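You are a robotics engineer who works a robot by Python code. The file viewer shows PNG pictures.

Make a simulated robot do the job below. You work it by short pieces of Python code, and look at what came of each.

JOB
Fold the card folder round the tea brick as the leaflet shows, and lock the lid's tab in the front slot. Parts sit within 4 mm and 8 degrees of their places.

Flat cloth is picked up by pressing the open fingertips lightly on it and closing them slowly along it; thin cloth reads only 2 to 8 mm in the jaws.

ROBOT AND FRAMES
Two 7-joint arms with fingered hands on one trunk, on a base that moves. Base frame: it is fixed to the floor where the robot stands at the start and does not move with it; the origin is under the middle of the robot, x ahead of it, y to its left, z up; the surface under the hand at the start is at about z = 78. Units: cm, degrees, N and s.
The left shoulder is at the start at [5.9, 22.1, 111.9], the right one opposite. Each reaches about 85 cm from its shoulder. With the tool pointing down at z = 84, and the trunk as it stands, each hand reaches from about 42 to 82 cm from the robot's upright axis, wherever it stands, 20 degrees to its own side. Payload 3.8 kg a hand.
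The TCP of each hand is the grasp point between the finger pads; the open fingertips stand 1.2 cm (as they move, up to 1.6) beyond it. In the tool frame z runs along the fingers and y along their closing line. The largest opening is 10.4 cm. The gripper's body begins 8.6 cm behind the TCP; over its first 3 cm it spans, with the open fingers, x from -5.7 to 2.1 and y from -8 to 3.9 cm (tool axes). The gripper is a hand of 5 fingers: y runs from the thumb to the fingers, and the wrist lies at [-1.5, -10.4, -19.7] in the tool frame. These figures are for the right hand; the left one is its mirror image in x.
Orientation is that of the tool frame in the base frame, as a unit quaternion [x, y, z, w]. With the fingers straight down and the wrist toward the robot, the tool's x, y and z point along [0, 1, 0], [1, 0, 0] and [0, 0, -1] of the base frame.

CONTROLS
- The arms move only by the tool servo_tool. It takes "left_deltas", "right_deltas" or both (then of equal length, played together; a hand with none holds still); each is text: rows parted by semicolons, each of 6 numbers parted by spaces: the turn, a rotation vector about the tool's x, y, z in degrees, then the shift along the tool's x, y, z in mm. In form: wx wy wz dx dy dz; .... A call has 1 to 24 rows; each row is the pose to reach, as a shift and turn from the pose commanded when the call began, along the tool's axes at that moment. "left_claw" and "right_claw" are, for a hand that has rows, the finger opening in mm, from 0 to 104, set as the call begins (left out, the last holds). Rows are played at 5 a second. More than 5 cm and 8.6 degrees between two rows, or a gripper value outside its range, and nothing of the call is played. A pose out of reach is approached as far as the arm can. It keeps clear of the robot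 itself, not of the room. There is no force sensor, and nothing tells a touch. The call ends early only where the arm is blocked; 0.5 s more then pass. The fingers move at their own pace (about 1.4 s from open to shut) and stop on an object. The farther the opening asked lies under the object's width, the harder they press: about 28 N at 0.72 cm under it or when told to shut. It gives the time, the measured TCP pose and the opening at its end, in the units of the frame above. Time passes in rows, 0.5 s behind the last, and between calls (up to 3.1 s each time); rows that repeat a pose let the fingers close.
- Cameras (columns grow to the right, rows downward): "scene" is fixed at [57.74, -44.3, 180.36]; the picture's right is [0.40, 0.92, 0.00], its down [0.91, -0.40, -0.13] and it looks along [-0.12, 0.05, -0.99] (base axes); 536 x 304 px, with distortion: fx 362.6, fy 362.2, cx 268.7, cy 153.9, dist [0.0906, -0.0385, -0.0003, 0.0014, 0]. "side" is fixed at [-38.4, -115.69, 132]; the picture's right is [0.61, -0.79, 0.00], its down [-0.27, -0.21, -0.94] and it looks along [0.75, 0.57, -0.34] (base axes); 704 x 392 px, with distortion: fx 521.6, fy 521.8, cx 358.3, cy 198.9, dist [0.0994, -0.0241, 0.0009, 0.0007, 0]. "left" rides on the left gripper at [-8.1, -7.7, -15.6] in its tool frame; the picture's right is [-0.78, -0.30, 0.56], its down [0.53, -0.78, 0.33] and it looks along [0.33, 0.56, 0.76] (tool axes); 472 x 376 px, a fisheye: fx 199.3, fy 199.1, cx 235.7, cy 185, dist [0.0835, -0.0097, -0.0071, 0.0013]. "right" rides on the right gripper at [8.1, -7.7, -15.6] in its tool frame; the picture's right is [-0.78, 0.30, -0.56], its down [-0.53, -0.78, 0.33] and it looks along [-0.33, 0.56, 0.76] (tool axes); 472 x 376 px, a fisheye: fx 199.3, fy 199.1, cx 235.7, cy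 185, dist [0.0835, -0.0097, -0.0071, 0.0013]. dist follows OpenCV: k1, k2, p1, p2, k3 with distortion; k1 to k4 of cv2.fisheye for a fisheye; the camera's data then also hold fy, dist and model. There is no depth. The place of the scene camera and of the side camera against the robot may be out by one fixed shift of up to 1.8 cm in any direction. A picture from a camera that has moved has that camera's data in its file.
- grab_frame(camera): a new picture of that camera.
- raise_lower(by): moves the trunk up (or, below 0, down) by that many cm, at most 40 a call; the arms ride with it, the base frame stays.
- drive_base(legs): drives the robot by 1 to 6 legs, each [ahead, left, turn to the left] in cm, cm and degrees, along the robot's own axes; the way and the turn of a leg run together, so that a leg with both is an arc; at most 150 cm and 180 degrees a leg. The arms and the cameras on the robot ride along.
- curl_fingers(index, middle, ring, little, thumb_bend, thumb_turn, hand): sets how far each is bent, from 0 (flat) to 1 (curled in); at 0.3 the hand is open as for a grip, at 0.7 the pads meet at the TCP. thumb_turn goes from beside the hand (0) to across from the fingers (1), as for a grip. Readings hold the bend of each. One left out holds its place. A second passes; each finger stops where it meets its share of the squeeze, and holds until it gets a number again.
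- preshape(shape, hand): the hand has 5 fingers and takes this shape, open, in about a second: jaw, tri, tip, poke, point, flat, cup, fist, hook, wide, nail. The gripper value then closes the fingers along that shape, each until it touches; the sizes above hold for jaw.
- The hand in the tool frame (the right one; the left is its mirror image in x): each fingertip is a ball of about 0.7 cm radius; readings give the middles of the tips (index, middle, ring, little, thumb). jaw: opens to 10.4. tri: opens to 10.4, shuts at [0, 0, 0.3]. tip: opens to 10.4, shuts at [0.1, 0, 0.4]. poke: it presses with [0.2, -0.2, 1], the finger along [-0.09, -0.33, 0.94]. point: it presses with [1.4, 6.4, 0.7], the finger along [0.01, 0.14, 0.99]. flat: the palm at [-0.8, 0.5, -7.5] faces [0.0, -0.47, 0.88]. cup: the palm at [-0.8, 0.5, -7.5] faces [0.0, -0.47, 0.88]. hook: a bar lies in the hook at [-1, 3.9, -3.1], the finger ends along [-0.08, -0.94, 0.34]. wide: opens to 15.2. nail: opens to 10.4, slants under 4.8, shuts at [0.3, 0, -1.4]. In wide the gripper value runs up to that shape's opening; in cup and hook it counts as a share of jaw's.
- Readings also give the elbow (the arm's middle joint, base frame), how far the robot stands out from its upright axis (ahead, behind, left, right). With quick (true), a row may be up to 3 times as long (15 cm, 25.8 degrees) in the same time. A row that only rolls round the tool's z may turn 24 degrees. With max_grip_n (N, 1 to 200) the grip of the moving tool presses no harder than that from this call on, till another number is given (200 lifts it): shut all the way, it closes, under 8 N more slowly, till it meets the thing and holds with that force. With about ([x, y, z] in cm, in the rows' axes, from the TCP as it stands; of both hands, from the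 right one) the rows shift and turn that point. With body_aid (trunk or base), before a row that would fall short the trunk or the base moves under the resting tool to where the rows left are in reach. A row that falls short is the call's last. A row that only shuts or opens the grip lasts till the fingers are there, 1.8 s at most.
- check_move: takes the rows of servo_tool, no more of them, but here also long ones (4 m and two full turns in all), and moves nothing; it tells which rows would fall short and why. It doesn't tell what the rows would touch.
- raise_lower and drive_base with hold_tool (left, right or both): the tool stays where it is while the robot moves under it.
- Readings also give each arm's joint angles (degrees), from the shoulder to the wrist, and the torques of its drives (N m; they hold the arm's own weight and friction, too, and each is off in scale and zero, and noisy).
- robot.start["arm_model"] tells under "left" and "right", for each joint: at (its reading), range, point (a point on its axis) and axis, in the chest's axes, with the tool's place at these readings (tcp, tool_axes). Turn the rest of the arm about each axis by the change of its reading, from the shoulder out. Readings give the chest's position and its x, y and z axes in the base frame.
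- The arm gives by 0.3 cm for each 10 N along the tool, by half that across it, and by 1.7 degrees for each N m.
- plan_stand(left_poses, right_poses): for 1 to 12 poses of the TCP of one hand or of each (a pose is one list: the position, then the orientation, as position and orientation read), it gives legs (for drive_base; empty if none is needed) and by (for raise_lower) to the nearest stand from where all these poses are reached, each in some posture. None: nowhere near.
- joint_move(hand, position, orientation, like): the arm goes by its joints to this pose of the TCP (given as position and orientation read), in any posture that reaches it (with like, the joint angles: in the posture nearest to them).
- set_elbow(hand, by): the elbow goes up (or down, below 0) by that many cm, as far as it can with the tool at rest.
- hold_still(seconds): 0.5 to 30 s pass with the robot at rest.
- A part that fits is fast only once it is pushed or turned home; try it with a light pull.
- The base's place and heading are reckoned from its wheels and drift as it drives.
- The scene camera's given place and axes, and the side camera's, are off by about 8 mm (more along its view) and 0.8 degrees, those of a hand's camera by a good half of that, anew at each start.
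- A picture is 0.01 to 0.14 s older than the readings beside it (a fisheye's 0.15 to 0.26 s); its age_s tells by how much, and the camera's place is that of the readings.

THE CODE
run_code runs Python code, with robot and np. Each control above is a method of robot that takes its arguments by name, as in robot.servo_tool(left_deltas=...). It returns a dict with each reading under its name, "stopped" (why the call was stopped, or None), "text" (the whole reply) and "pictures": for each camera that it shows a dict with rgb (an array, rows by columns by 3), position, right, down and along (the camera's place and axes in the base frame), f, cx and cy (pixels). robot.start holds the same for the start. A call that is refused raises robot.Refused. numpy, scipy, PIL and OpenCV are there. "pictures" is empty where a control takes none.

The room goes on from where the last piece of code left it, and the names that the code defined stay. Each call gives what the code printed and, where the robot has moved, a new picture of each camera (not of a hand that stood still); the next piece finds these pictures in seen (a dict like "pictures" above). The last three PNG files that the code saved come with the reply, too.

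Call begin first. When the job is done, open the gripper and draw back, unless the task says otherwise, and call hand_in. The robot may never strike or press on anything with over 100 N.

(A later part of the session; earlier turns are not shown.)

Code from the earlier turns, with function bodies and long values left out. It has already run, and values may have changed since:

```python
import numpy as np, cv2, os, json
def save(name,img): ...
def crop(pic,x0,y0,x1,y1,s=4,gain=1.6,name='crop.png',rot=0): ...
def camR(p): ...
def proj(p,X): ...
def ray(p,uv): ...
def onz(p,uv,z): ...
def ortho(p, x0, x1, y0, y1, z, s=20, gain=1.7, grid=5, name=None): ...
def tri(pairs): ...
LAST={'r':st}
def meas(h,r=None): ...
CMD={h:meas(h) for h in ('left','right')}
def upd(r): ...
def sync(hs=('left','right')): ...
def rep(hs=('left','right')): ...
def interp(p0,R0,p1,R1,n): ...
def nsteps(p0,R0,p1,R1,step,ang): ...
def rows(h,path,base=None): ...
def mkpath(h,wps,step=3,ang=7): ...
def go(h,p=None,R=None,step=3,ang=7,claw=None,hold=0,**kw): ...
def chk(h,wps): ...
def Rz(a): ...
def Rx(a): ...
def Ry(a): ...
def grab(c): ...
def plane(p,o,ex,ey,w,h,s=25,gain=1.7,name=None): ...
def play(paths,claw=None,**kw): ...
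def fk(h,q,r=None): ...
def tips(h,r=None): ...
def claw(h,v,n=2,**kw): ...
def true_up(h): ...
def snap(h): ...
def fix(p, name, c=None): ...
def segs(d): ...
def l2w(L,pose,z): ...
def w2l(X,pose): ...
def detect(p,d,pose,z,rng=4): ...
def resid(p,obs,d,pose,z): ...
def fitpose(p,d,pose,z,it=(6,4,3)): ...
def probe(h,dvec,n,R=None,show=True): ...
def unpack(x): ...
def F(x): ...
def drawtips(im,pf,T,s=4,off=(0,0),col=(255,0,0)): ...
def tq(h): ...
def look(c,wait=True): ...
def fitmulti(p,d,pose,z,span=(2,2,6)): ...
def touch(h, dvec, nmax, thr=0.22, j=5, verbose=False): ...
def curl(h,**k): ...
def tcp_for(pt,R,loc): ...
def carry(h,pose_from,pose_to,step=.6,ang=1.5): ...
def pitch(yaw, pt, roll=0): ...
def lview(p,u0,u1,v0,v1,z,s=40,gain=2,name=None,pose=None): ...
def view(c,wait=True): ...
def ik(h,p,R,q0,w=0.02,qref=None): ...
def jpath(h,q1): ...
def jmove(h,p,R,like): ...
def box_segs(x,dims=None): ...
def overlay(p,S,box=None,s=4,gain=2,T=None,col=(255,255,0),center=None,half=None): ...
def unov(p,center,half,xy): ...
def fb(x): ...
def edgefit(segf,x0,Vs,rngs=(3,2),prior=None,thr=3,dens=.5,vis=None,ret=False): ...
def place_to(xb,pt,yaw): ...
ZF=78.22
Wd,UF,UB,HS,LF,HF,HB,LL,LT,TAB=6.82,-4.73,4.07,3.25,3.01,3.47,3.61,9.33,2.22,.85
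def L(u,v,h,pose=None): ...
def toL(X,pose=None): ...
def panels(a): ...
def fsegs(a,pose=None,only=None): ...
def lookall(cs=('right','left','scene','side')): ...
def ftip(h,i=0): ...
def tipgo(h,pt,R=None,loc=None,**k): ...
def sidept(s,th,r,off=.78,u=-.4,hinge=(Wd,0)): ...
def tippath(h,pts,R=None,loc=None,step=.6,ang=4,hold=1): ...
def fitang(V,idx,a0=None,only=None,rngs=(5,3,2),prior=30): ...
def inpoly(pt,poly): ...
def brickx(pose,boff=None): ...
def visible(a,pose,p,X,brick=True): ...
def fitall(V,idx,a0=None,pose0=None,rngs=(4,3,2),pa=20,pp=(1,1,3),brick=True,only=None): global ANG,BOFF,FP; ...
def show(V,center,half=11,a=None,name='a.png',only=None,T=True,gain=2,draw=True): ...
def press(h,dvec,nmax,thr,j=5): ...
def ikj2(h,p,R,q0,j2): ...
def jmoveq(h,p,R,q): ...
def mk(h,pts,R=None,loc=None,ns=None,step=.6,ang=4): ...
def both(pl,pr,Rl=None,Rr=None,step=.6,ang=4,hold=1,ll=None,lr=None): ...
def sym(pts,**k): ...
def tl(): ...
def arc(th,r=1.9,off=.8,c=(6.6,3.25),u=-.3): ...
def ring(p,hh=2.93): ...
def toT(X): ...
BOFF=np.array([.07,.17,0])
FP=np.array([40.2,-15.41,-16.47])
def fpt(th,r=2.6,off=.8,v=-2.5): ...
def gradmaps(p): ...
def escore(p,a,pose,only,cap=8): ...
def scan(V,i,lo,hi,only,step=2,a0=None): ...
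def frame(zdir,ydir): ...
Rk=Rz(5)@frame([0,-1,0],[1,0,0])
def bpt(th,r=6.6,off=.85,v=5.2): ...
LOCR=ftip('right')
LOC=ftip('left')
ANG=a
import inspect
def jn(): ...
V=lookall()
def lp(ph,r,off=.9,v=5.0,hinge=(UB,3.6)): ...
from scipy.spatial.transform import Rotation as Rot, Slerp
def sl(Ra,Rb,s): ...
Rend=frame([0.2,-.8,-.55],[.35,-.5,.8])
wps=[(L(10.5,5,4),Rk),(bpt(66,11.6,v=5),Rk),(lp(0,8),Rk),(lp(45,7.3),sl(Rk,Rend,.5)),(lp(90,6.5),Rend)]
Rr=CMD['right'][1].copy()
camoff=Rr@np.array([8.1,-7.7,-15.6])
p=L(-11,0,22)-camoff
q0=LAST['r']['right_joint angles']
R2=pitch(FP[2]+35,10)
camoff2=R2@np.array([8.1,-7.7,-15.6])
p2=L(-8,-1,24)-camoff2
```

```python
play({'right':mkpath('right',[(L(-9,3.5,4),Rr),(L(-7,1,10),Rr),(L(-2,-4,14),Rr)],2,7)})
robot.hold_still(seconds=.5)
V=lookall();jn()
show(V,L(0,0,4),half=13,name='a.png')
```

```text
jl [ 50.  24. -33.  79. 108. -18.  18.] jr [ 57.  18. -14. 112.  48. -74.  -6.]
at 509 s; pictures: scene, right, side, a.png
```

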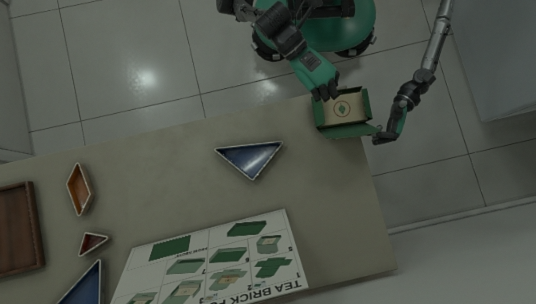

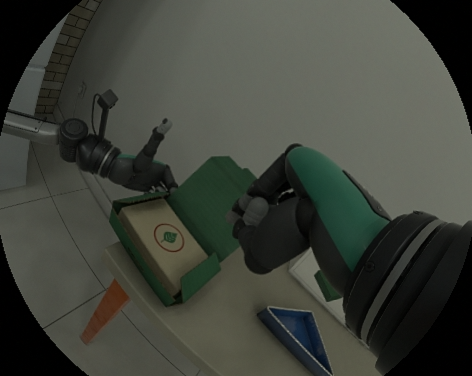

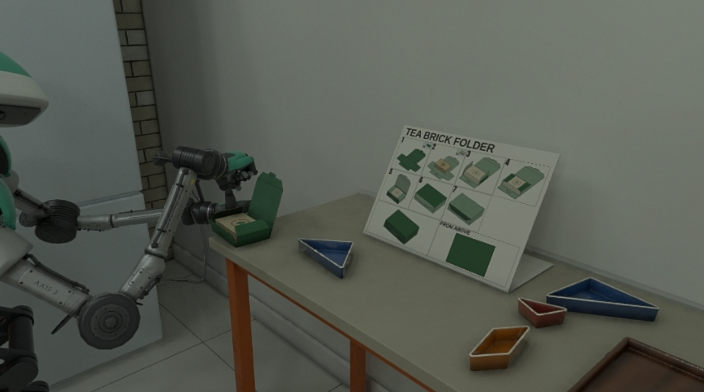

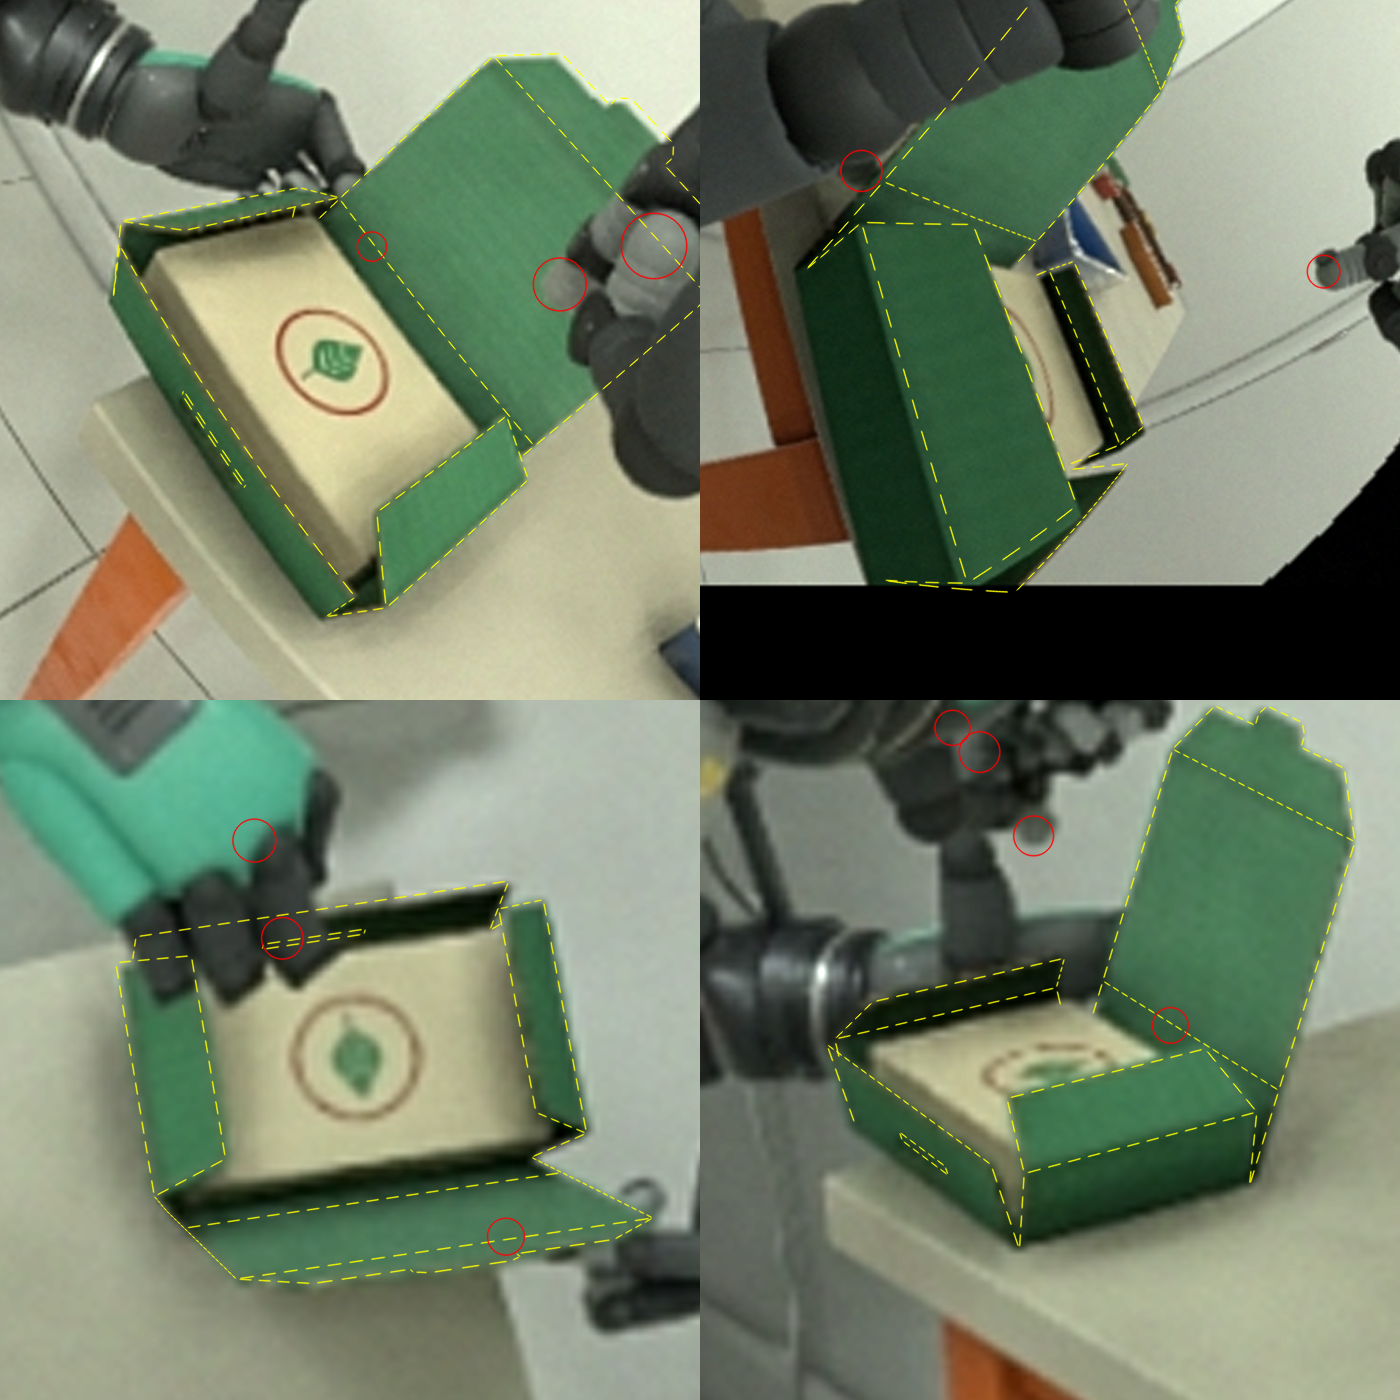

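```python
fitall(V,[0,1,2,3,4,5,6],brick=True,rngs=(3,2,2))
print(ring(V['right'],3.1),ring(V['scene'],3.1),ring(V['right'],3.0),ring(V['side'],3.1))
ims=[]
for hh in (3.1,3.4):
    im=lview(V['right'],-7,7,-9,9,ZF+hh,40,2.0);ims.append(im)
save('a.png',np.vstack(ims))
S=fsegs(ANG)+box_segs(brickx(FP,BOFF))
save('b.png',overlay(V['right'],S,center=L(0,0,3),half=10,gain=2))
```

```text
n [236, 96, 163, 232] med 0.31
angles {'aL': 63.9, 'bL': 69.4, 'aR': 78.4, 'bR': 67.1, 'aF': 76.5, 'aB': 68.1, 'aLid': -0.2, 'aT': 0.0} pose [ 40.75 -16.01 -14.21] brick [-0.07  0.24 -0.42]
[-0.07  0.32  2.17] [0.15 0.49 2.19] [0.02 0.35 2.18] [0.29 0.7  2.22]
at 509 s; pictures: a.png, b.png
```

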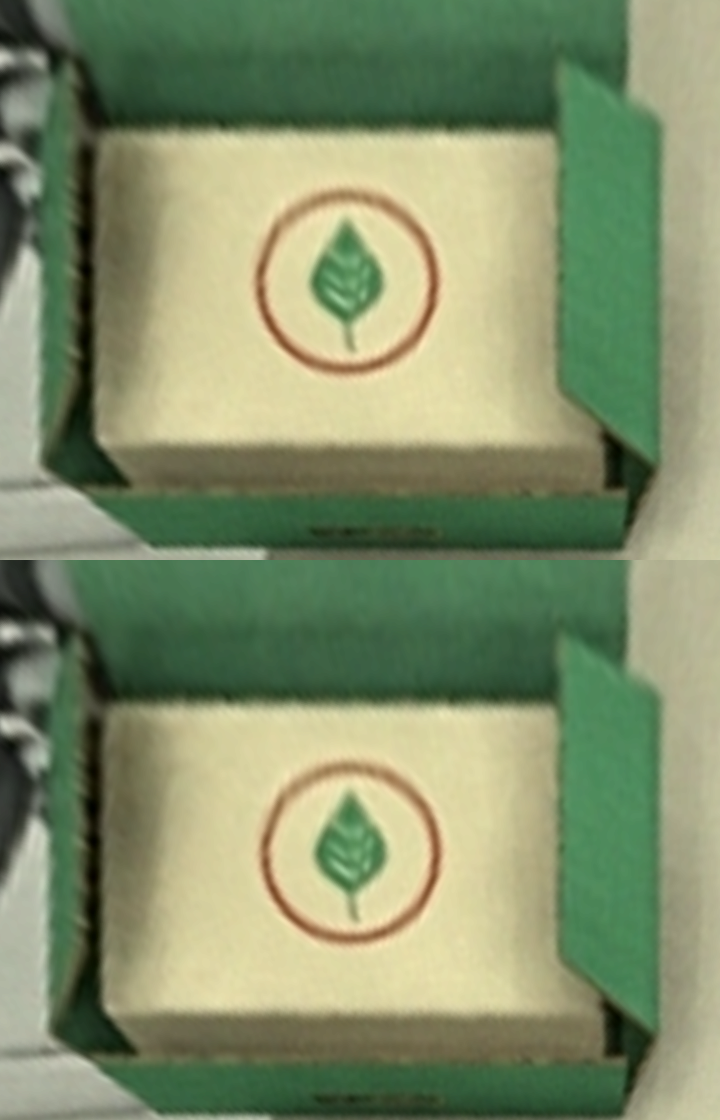

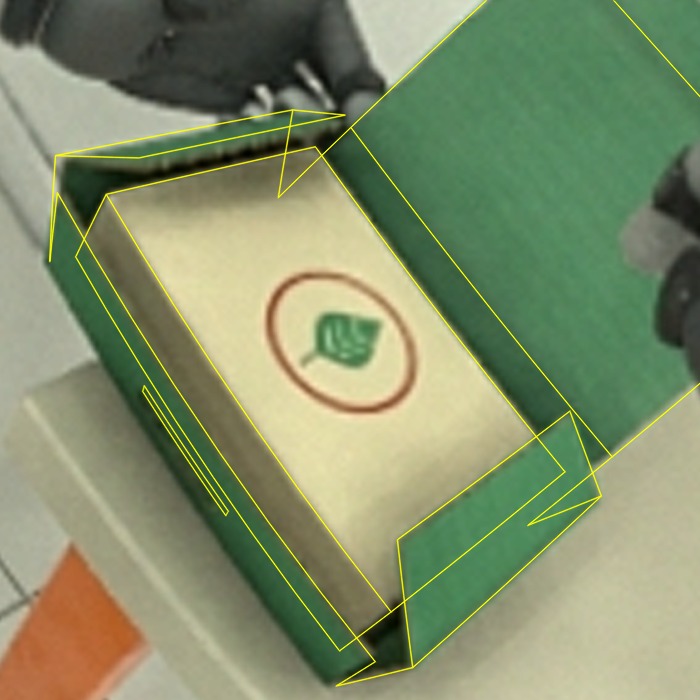

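```python
Rs_=pitch(FP[2]+55,45)
Rk0=frame([0,-1,0],[1,0,0])
wl=[(L(7.8,11,2),Rk),(L(-1.5,11.5,2),Rk0),(sidept(1,60,2.5,1.3,-1.5),Rk0)]
wr=[(L(-3,-10,11),Rs_),(L(-1.5,-10.5,3),Rs_),(L(-1.5,-9,1.0),Rs_)]
print(chk('left',[(tcp_for(p,R,LOC),R) for p,R in wl]));print(chk('right',[(tcp_for(p,R,LOCR),R) for p,R in wr]))
LOC=ftip('left');LOCR=ftip('right');print(LOC,LOCR)
both([p for p,R in wl],[p for p,R in wr],[R for p,R in wl],[R for p,R in wr],step=1.5,ang=6,hold=2);tl();jn()
V=lookall();show(V,L(0,0,3),half=13,name='a.png')
```

```text
every row is in reach
left fingertips at the last pose, as now bent (base frame): [[41.5, -6.9, 79.7], [42.5, -2.0, 78.6], [42.4, -1.1, 77.0], [42.5, -0.4, 75.8], [40.3, 2.3, 90.3]]
every row is in reach
right fingertips at the last pose, as now bent (base frame): [[37.4, -24.6, 79.2], [35.3, -27.9, 82.5], [35.7, -29.6, 82.7], [36.0, -30.9, 83.2], [34.6, -26.5, 82.0]]
[-0.21 -0.12  0.28] [0.22 0.02 0.34]
L [-1.6   9.09  1.37] [13.39  3.15  4.45  6.35  0.33  0.63 -0.03] 
R [-1.15 -9.03  0.79] [10.28  4.51  2.62  5.71  1.04  0.66 -0.14]
jl [ 34.  36. -27.  99. 112. -20.  17.] jr [ 42.  16.   1.  90.  86. -68. -60.]
at 513 s; pictures: scene, right, left, side, a.png
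```

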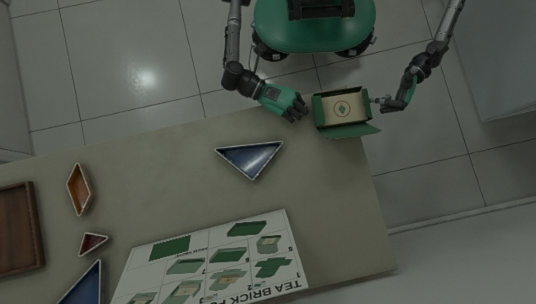

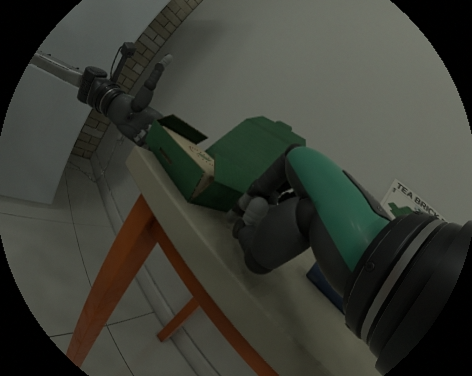

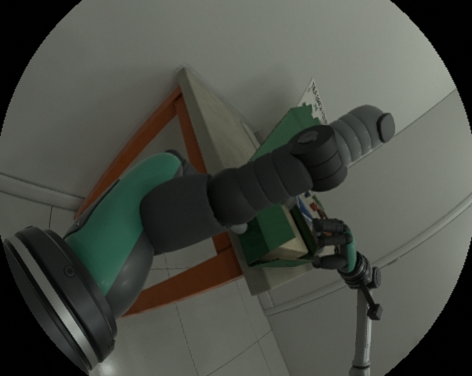

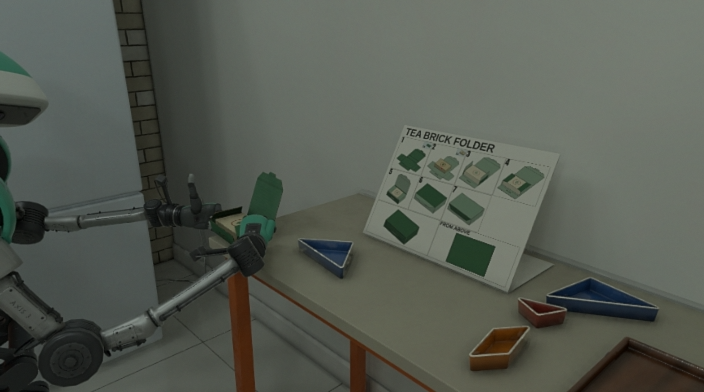

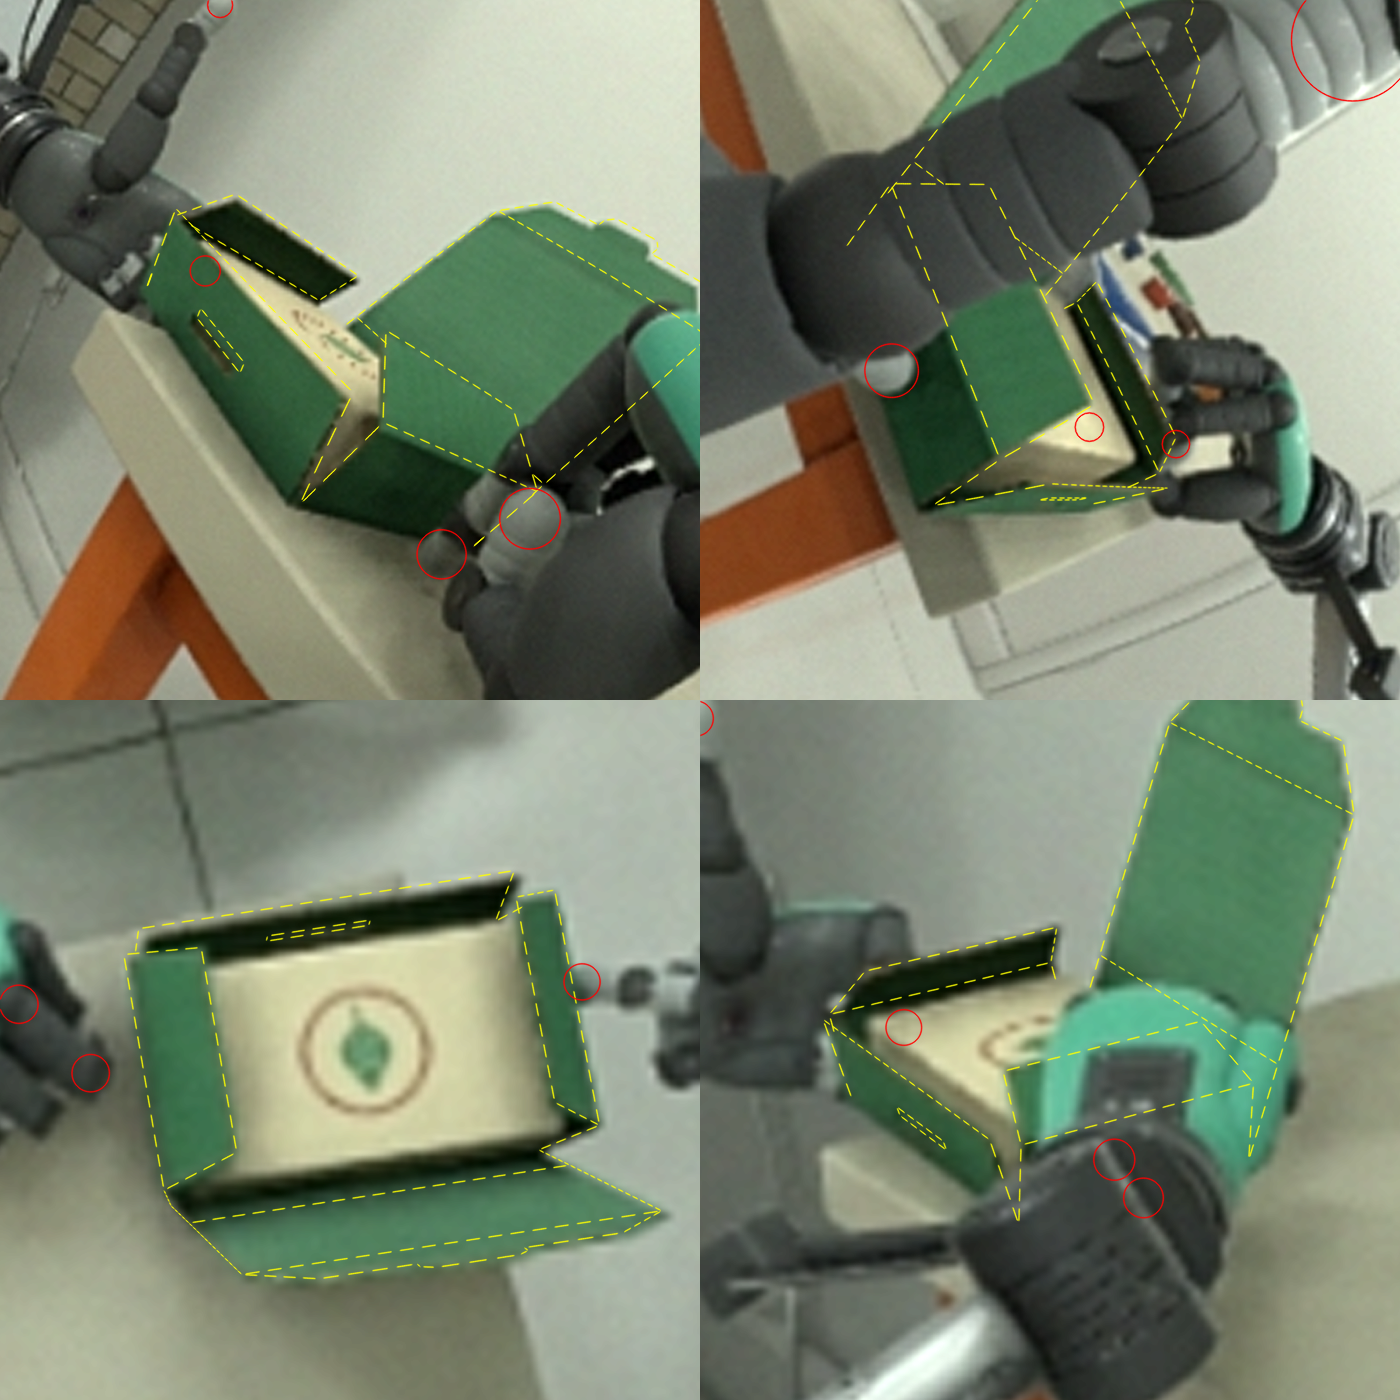

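```python
both([sidept(1,64,2.5,1.0,-1.3)],[L(-1.5,-7.85,1.25)],step=.4,hold=2);tl()
both([sidept(1,th,2.5,.85,-1.3) for th in (72,80,86,92)],[L(-1.5,-7.75,1.25)]*4,step=.3,hold=3);tl()
V=lookall();ANG[0]=88;ANG[2]=86;fitall(V,[0,1,2,3],brick=True,rngs=(4,3,2));print(ring(V['scene'],3.1))
show(V,L(0,0,3),half=13,name='a.png')
```

```text
L [-1.24  8.59  1.68] [13.03  2.98  4.52  6.46  0.3   0.68 -0.03] 
R [-1.24 -8.04  1.16] [10.44  3.85  2.81  5.51  1.12  0.65 -0.25]
L [-1.16  7.41  2.49] [13.76  2.44  4.19  6.34  0.22  0.62 -0.03] 
R [-1.15 -7.89  1.23] [10.56  3.41  1.91  5.73  1.2   0.61 -0.17]
n [118, 82, 179, 199] med 0.41
angles {'aL': 87.0, 'bL': 70.1, 'aR': 88.5, 'bR': 68.7, 'aF': 76.5, 'aB': 68.1, 'aLid': -0.2, 'aT': 0.0} pose [ 40.88 -16.32 -14.14] brick [-0.25  0.   -0.25]
[-0.09  0.33  2.21]
at 516 s; pictures: scene, right, left, side, a.png
```

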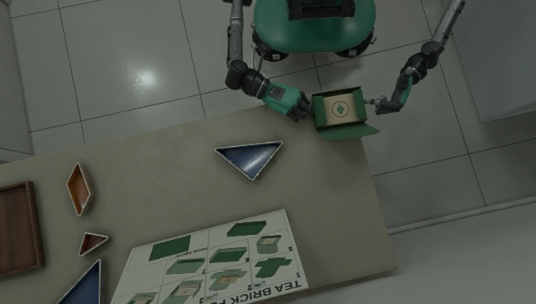

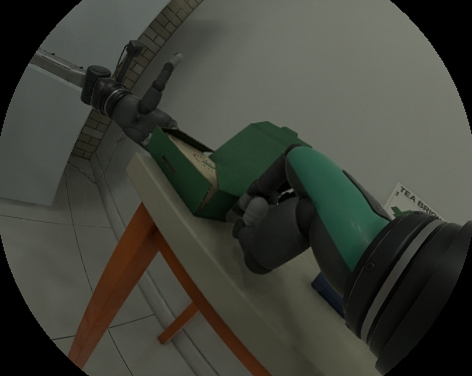

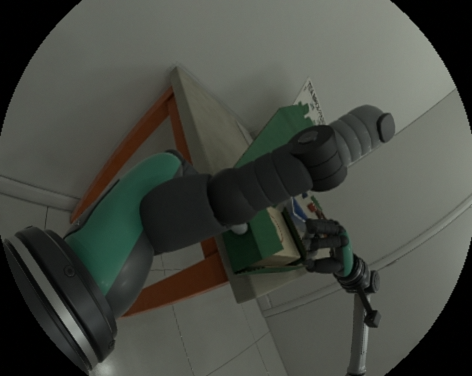

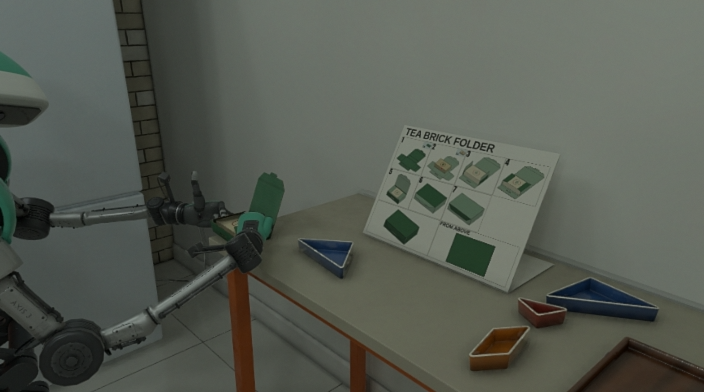

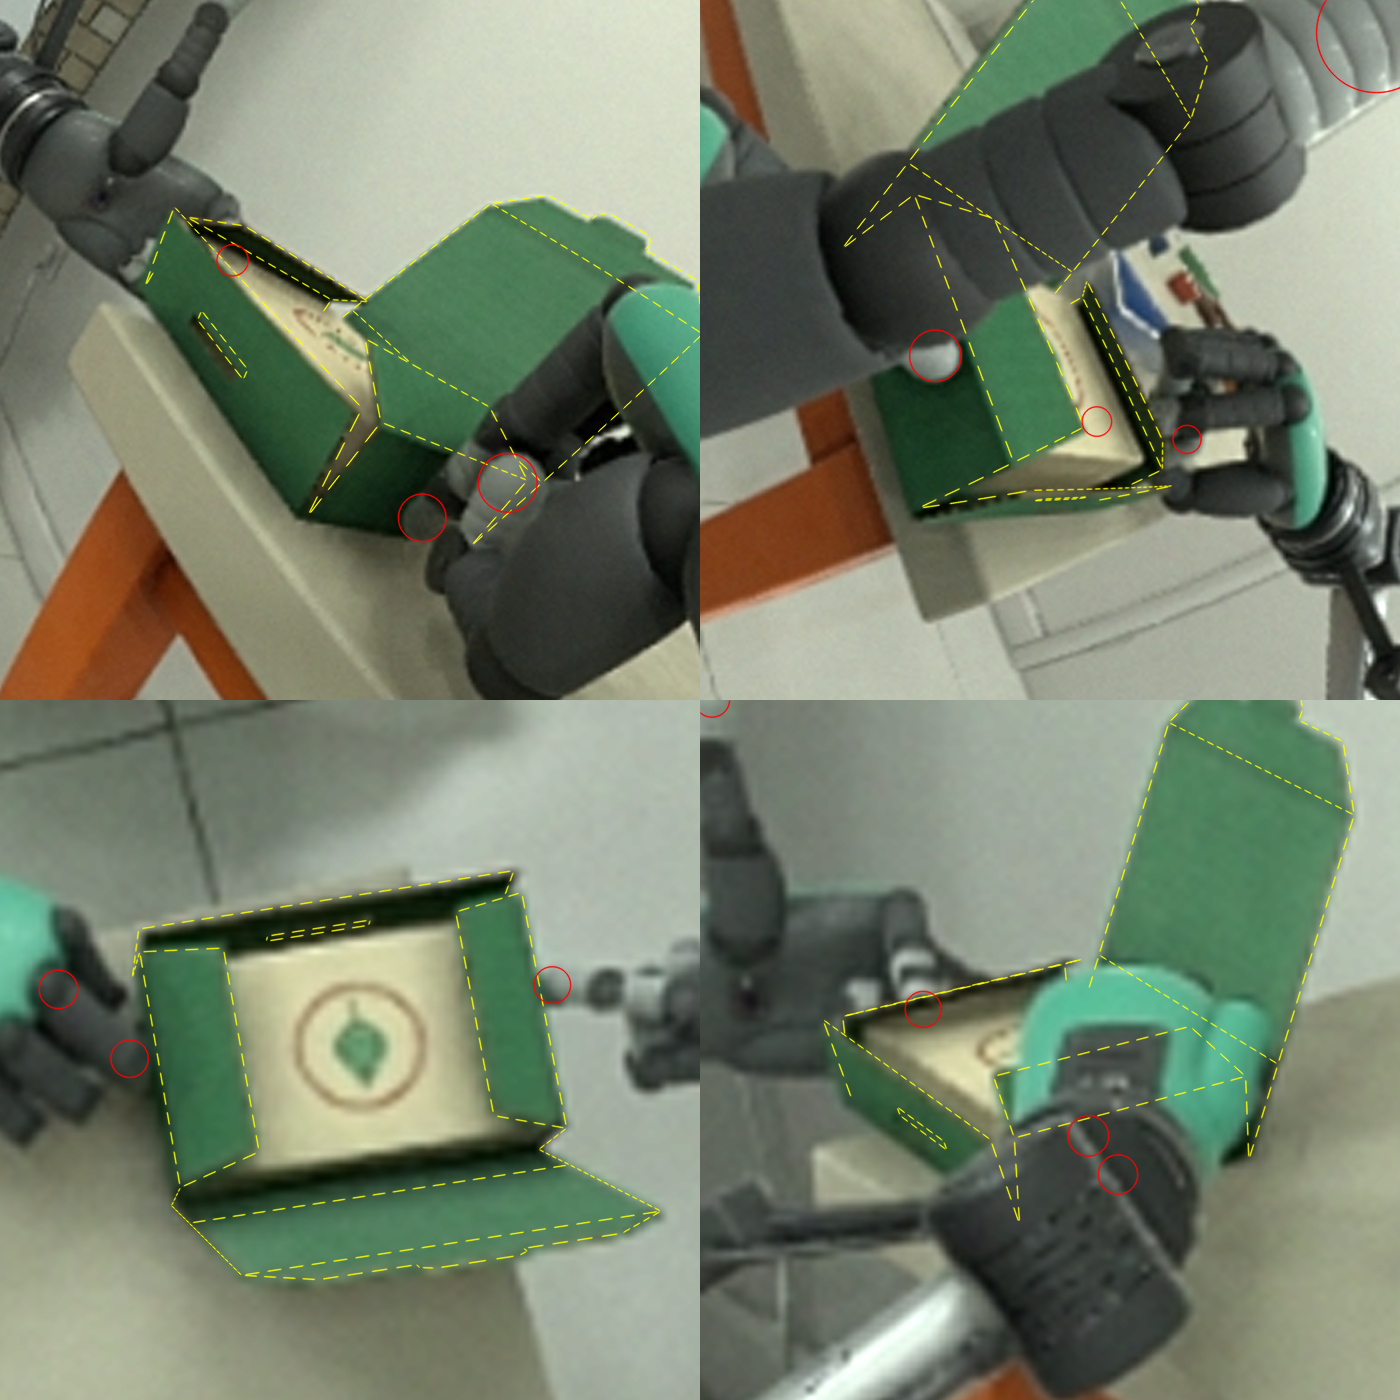

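```python
dl=Rz(FP[2])@np.array([0,-1,0.])
go('left',CMD['left'][0]+dl*.15+[0,0,.03],hold=2);tl();print(ring(look('scene'),3.1))
go('left',CMD['left'][0]+dl*.12+[0,0,.03],hold=2);tl()
V=lookall();fitall(V,[0,1,2,3],brick=True,rngs=(4,3,2));print(ring(V['scene'],3.1))
show(V,L(0,0,3),half=13,name='a.png')
```

```text
L [-1.37  7.54  2.57] [14.34  1.49  4.1   6.35  0.25  0.59 -0.05] 
R [-1.43 -7.56  1.31] [10.96  2.82  2.09  5.78  1.27  0.61 -0.13]
[-0.12  0.18  2.2 ]
L [-1.36  7.49  2.61] [14.55  2.02  4.35  6.65  0.24  0.65 -0.05] 
R [-1.39 -7.59  1.25] [10.89  2.41  2.08  5.7   1.13  0.49 -0.15]
n [103, 90, 205, 162] med 0.35
angles {'aL': 92.7, 'bL': 67.4, 'aR': 91.8, 'bR': 67.8, 'aF': 76.5, 'aB': 68.1, 'aLid': -0.2, 'aT': 0.0} pose [ 40.99 -16.31 -13.66] brick [-0.45  0.36 -0.26]
[-0.21  0.07  2.19]
at 519 s; pictures: scene, side, a.png
```

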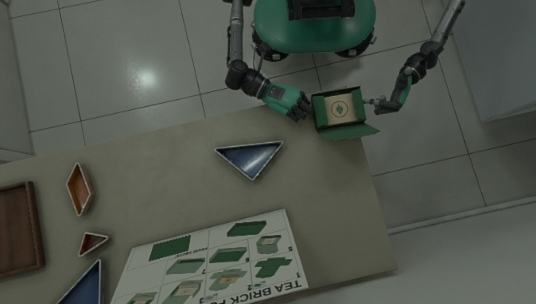

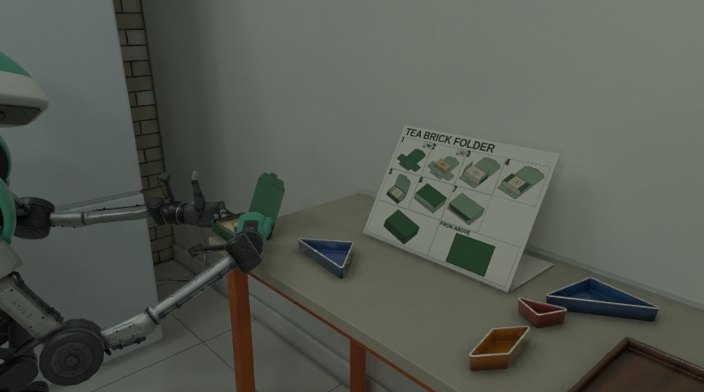

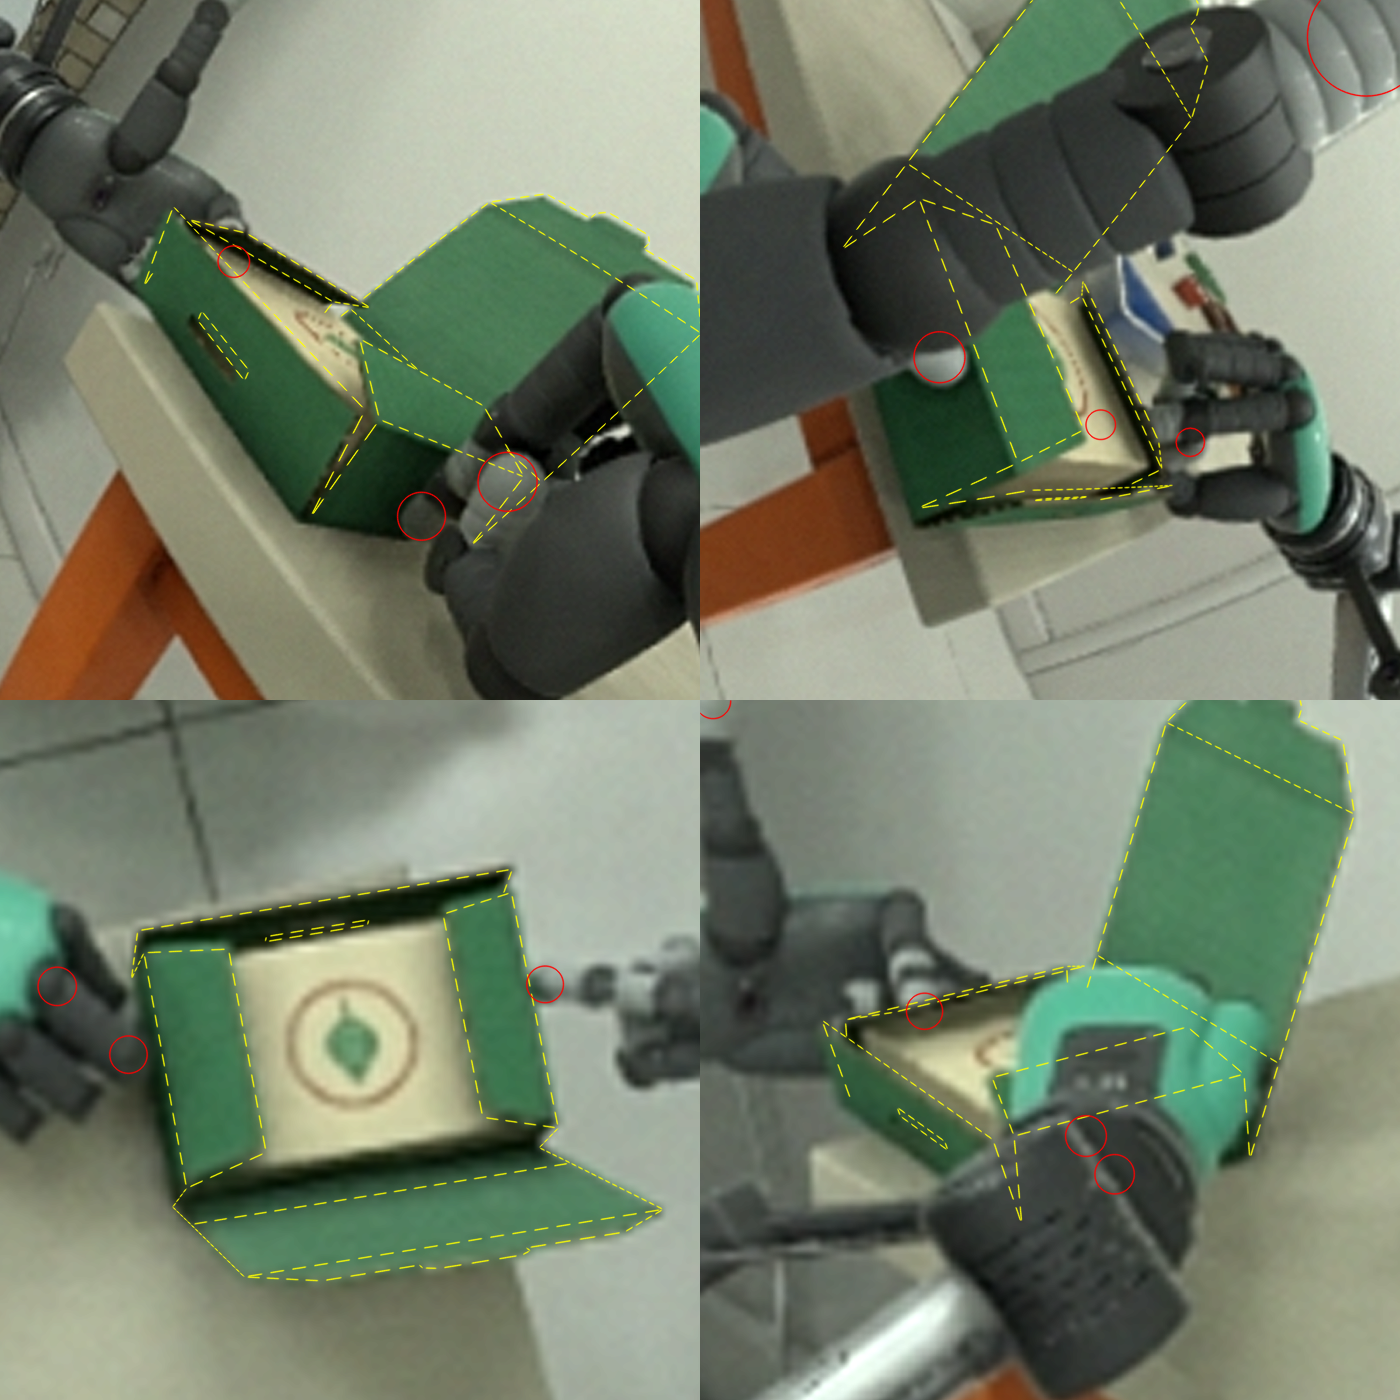

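```python
both([L(-1.3,8.2,2.3),L(-1.3,9.5,2.0),L(-1.3,11.5,2.2)],[L(-1.4,-7.9,1.25),L(-1.4,-8.8,1.3),L(-1.4,-10.5,2.5)],step=.5,hold=0)
play({'right':mkpath('right',[(L(-3,-11,11),Rs_),(L(-3,-4.5,14),Rr)],2,7)})
robot.hold_still(seconds=.5)
V=lookall();jn();ANG[:4]=[70,69,78,68];BOFF[:]=0;FP[:]=[40.8,-16.3,-14]
fitall(V,[0,1,2,3,4,5,6],brick=True,rngs=(4,3,2));print(ring(V['right'],3.1),ring(V['scene'],3.1))
show(V,L(0,0,4),half=13,name='a.png')
save('b.png',lview(V['right'],-7,7,-9,9,ZF+3.2,40,2.0))
```

```text
jl [ 34.  37. -24.  99. 114. -23.  17.] jr [ 57.  21. -14. 113.  50. -74.  -6.]
n [238, 83, 171, 243] med 0.38
angles {'aL': 67.2, 'bL': 71.6, 'aR': 76.7, 'bR': 68.5, 'aF': 76.4, 'aB': 63.8, 'aLid': 3.2, 'aT': 0.0} pose [ 40.58 -16.31 -13.37] brick [-0.08 -0.09 -0.58]
[-0.09  0.04  2.18] [0.19 0.21 2.18]
at 524 s; pictures: scene, right, left, side, a.png, b.png
```

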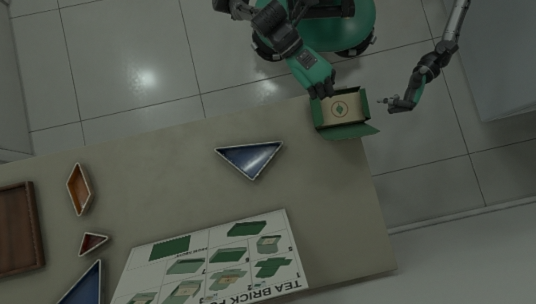

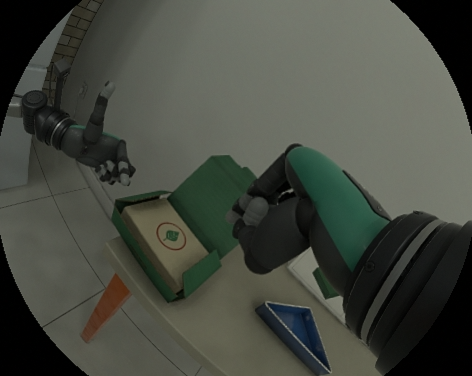

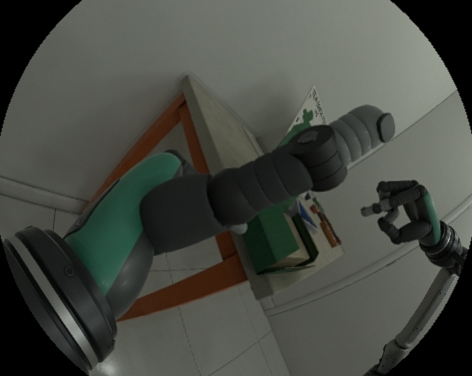

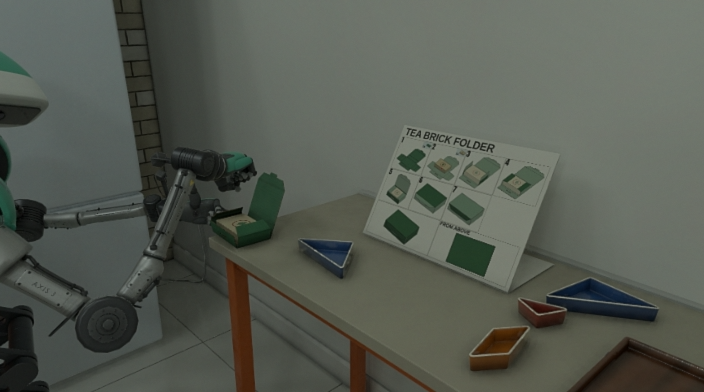

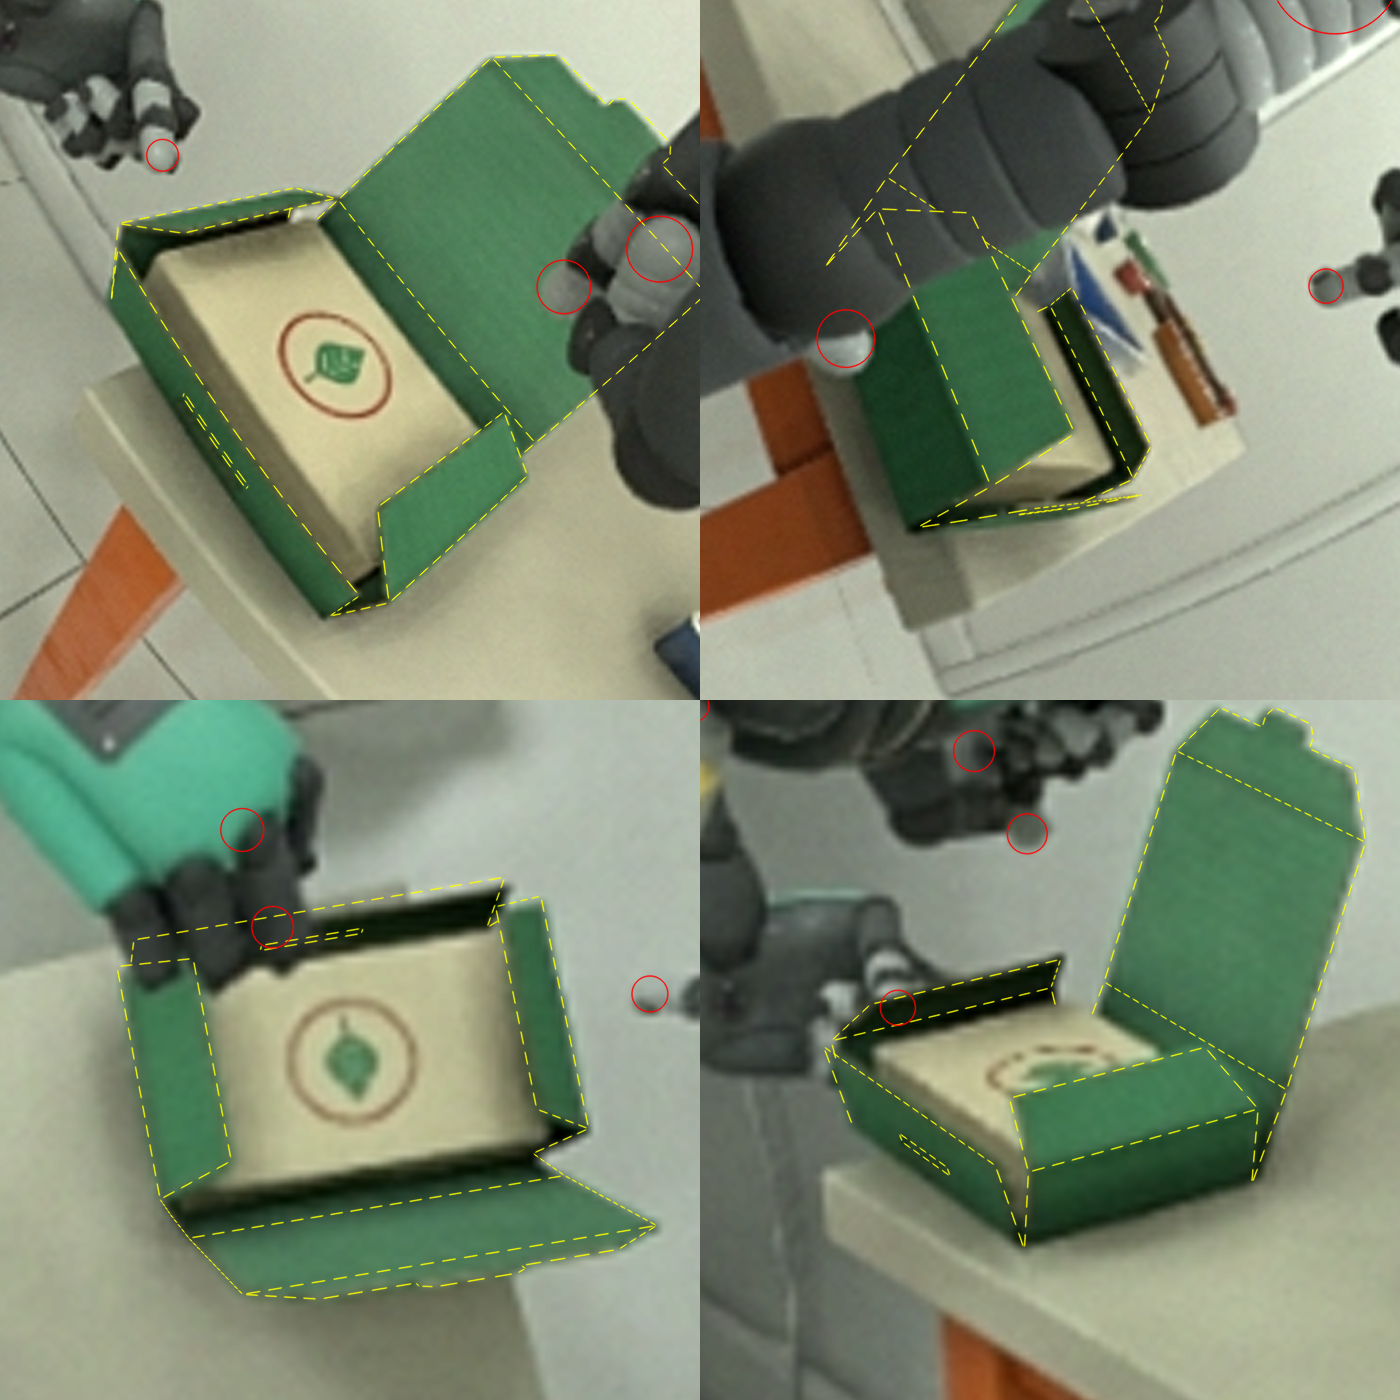

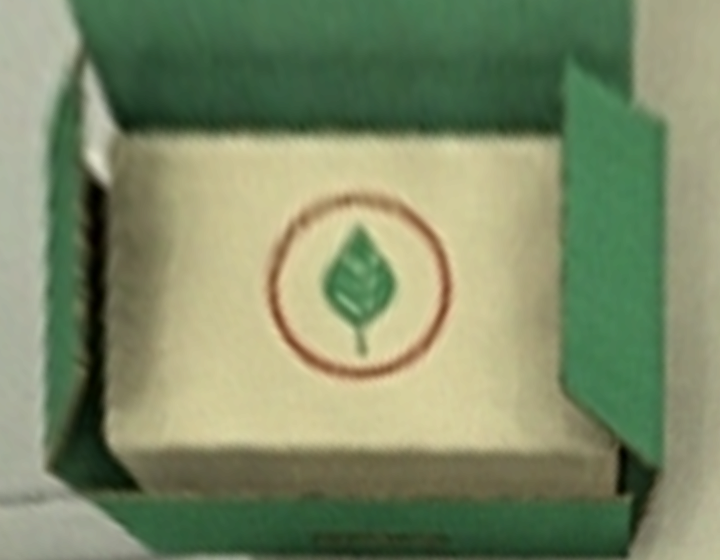

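```python
ANG[4:8]=[77,67,0,0];FP[:]=[40.7,-16.3,-13.5]
Rr=pitch(FP[2]+35,30);Rk=Rz(5)@frame([0,-1,0],[1,0,0])
both([L(3,12.5,6),L(11.3,11,10.2)],[L(-8,0,11),L(-8,4,5)],Rk,Rr,step=2,ang=6,hold=0)
upd(robot.preshape(shape='poke',hand='left'));upd(robot.hold_still(seconds=1.5))
LOC=ftip('left');LOCR=ftip('right');print(LOC,LOCR,np.round([ftip('left',i) for i in range(5)],1).tolist())
both([L(11,5,10.2),bpt(66,11.6,1.2,5)],[L(-7.5,4,2.2),L(-6.15,4,2.1)],Rk,Rr,step=1,ang=6,hold=2);tl();jn()
V=lookall();show(V,L(0,0,6),half=14,name='a.png')
```

```text
[-0.21  0.04  0.28] [0.25 0.03 0.31] [[-0.2, 0.0, 0.3], [0.9, -0.4, -4.7], [2.6, -0.7, -5.5], [3.7, -0.8, -6.2], [-0.6, -0.3, -4.1]]
L [ 9.86  4.77 10.06] [17.88  0.23  6.22  4.78  0.21  1.04 -0.06] 
R [-5.95  3.95  2.05] [ 8.39 -0.76  3.47  4.93  0.06  1.41 -0.2 ]
jl [ 66.  33. -48.  82.  98. -12.  45.] jr [ 39.  18. -24. 120.  34. -60.  -3.]
at 532 s; pictures: scene, right, left, side, a.png
```

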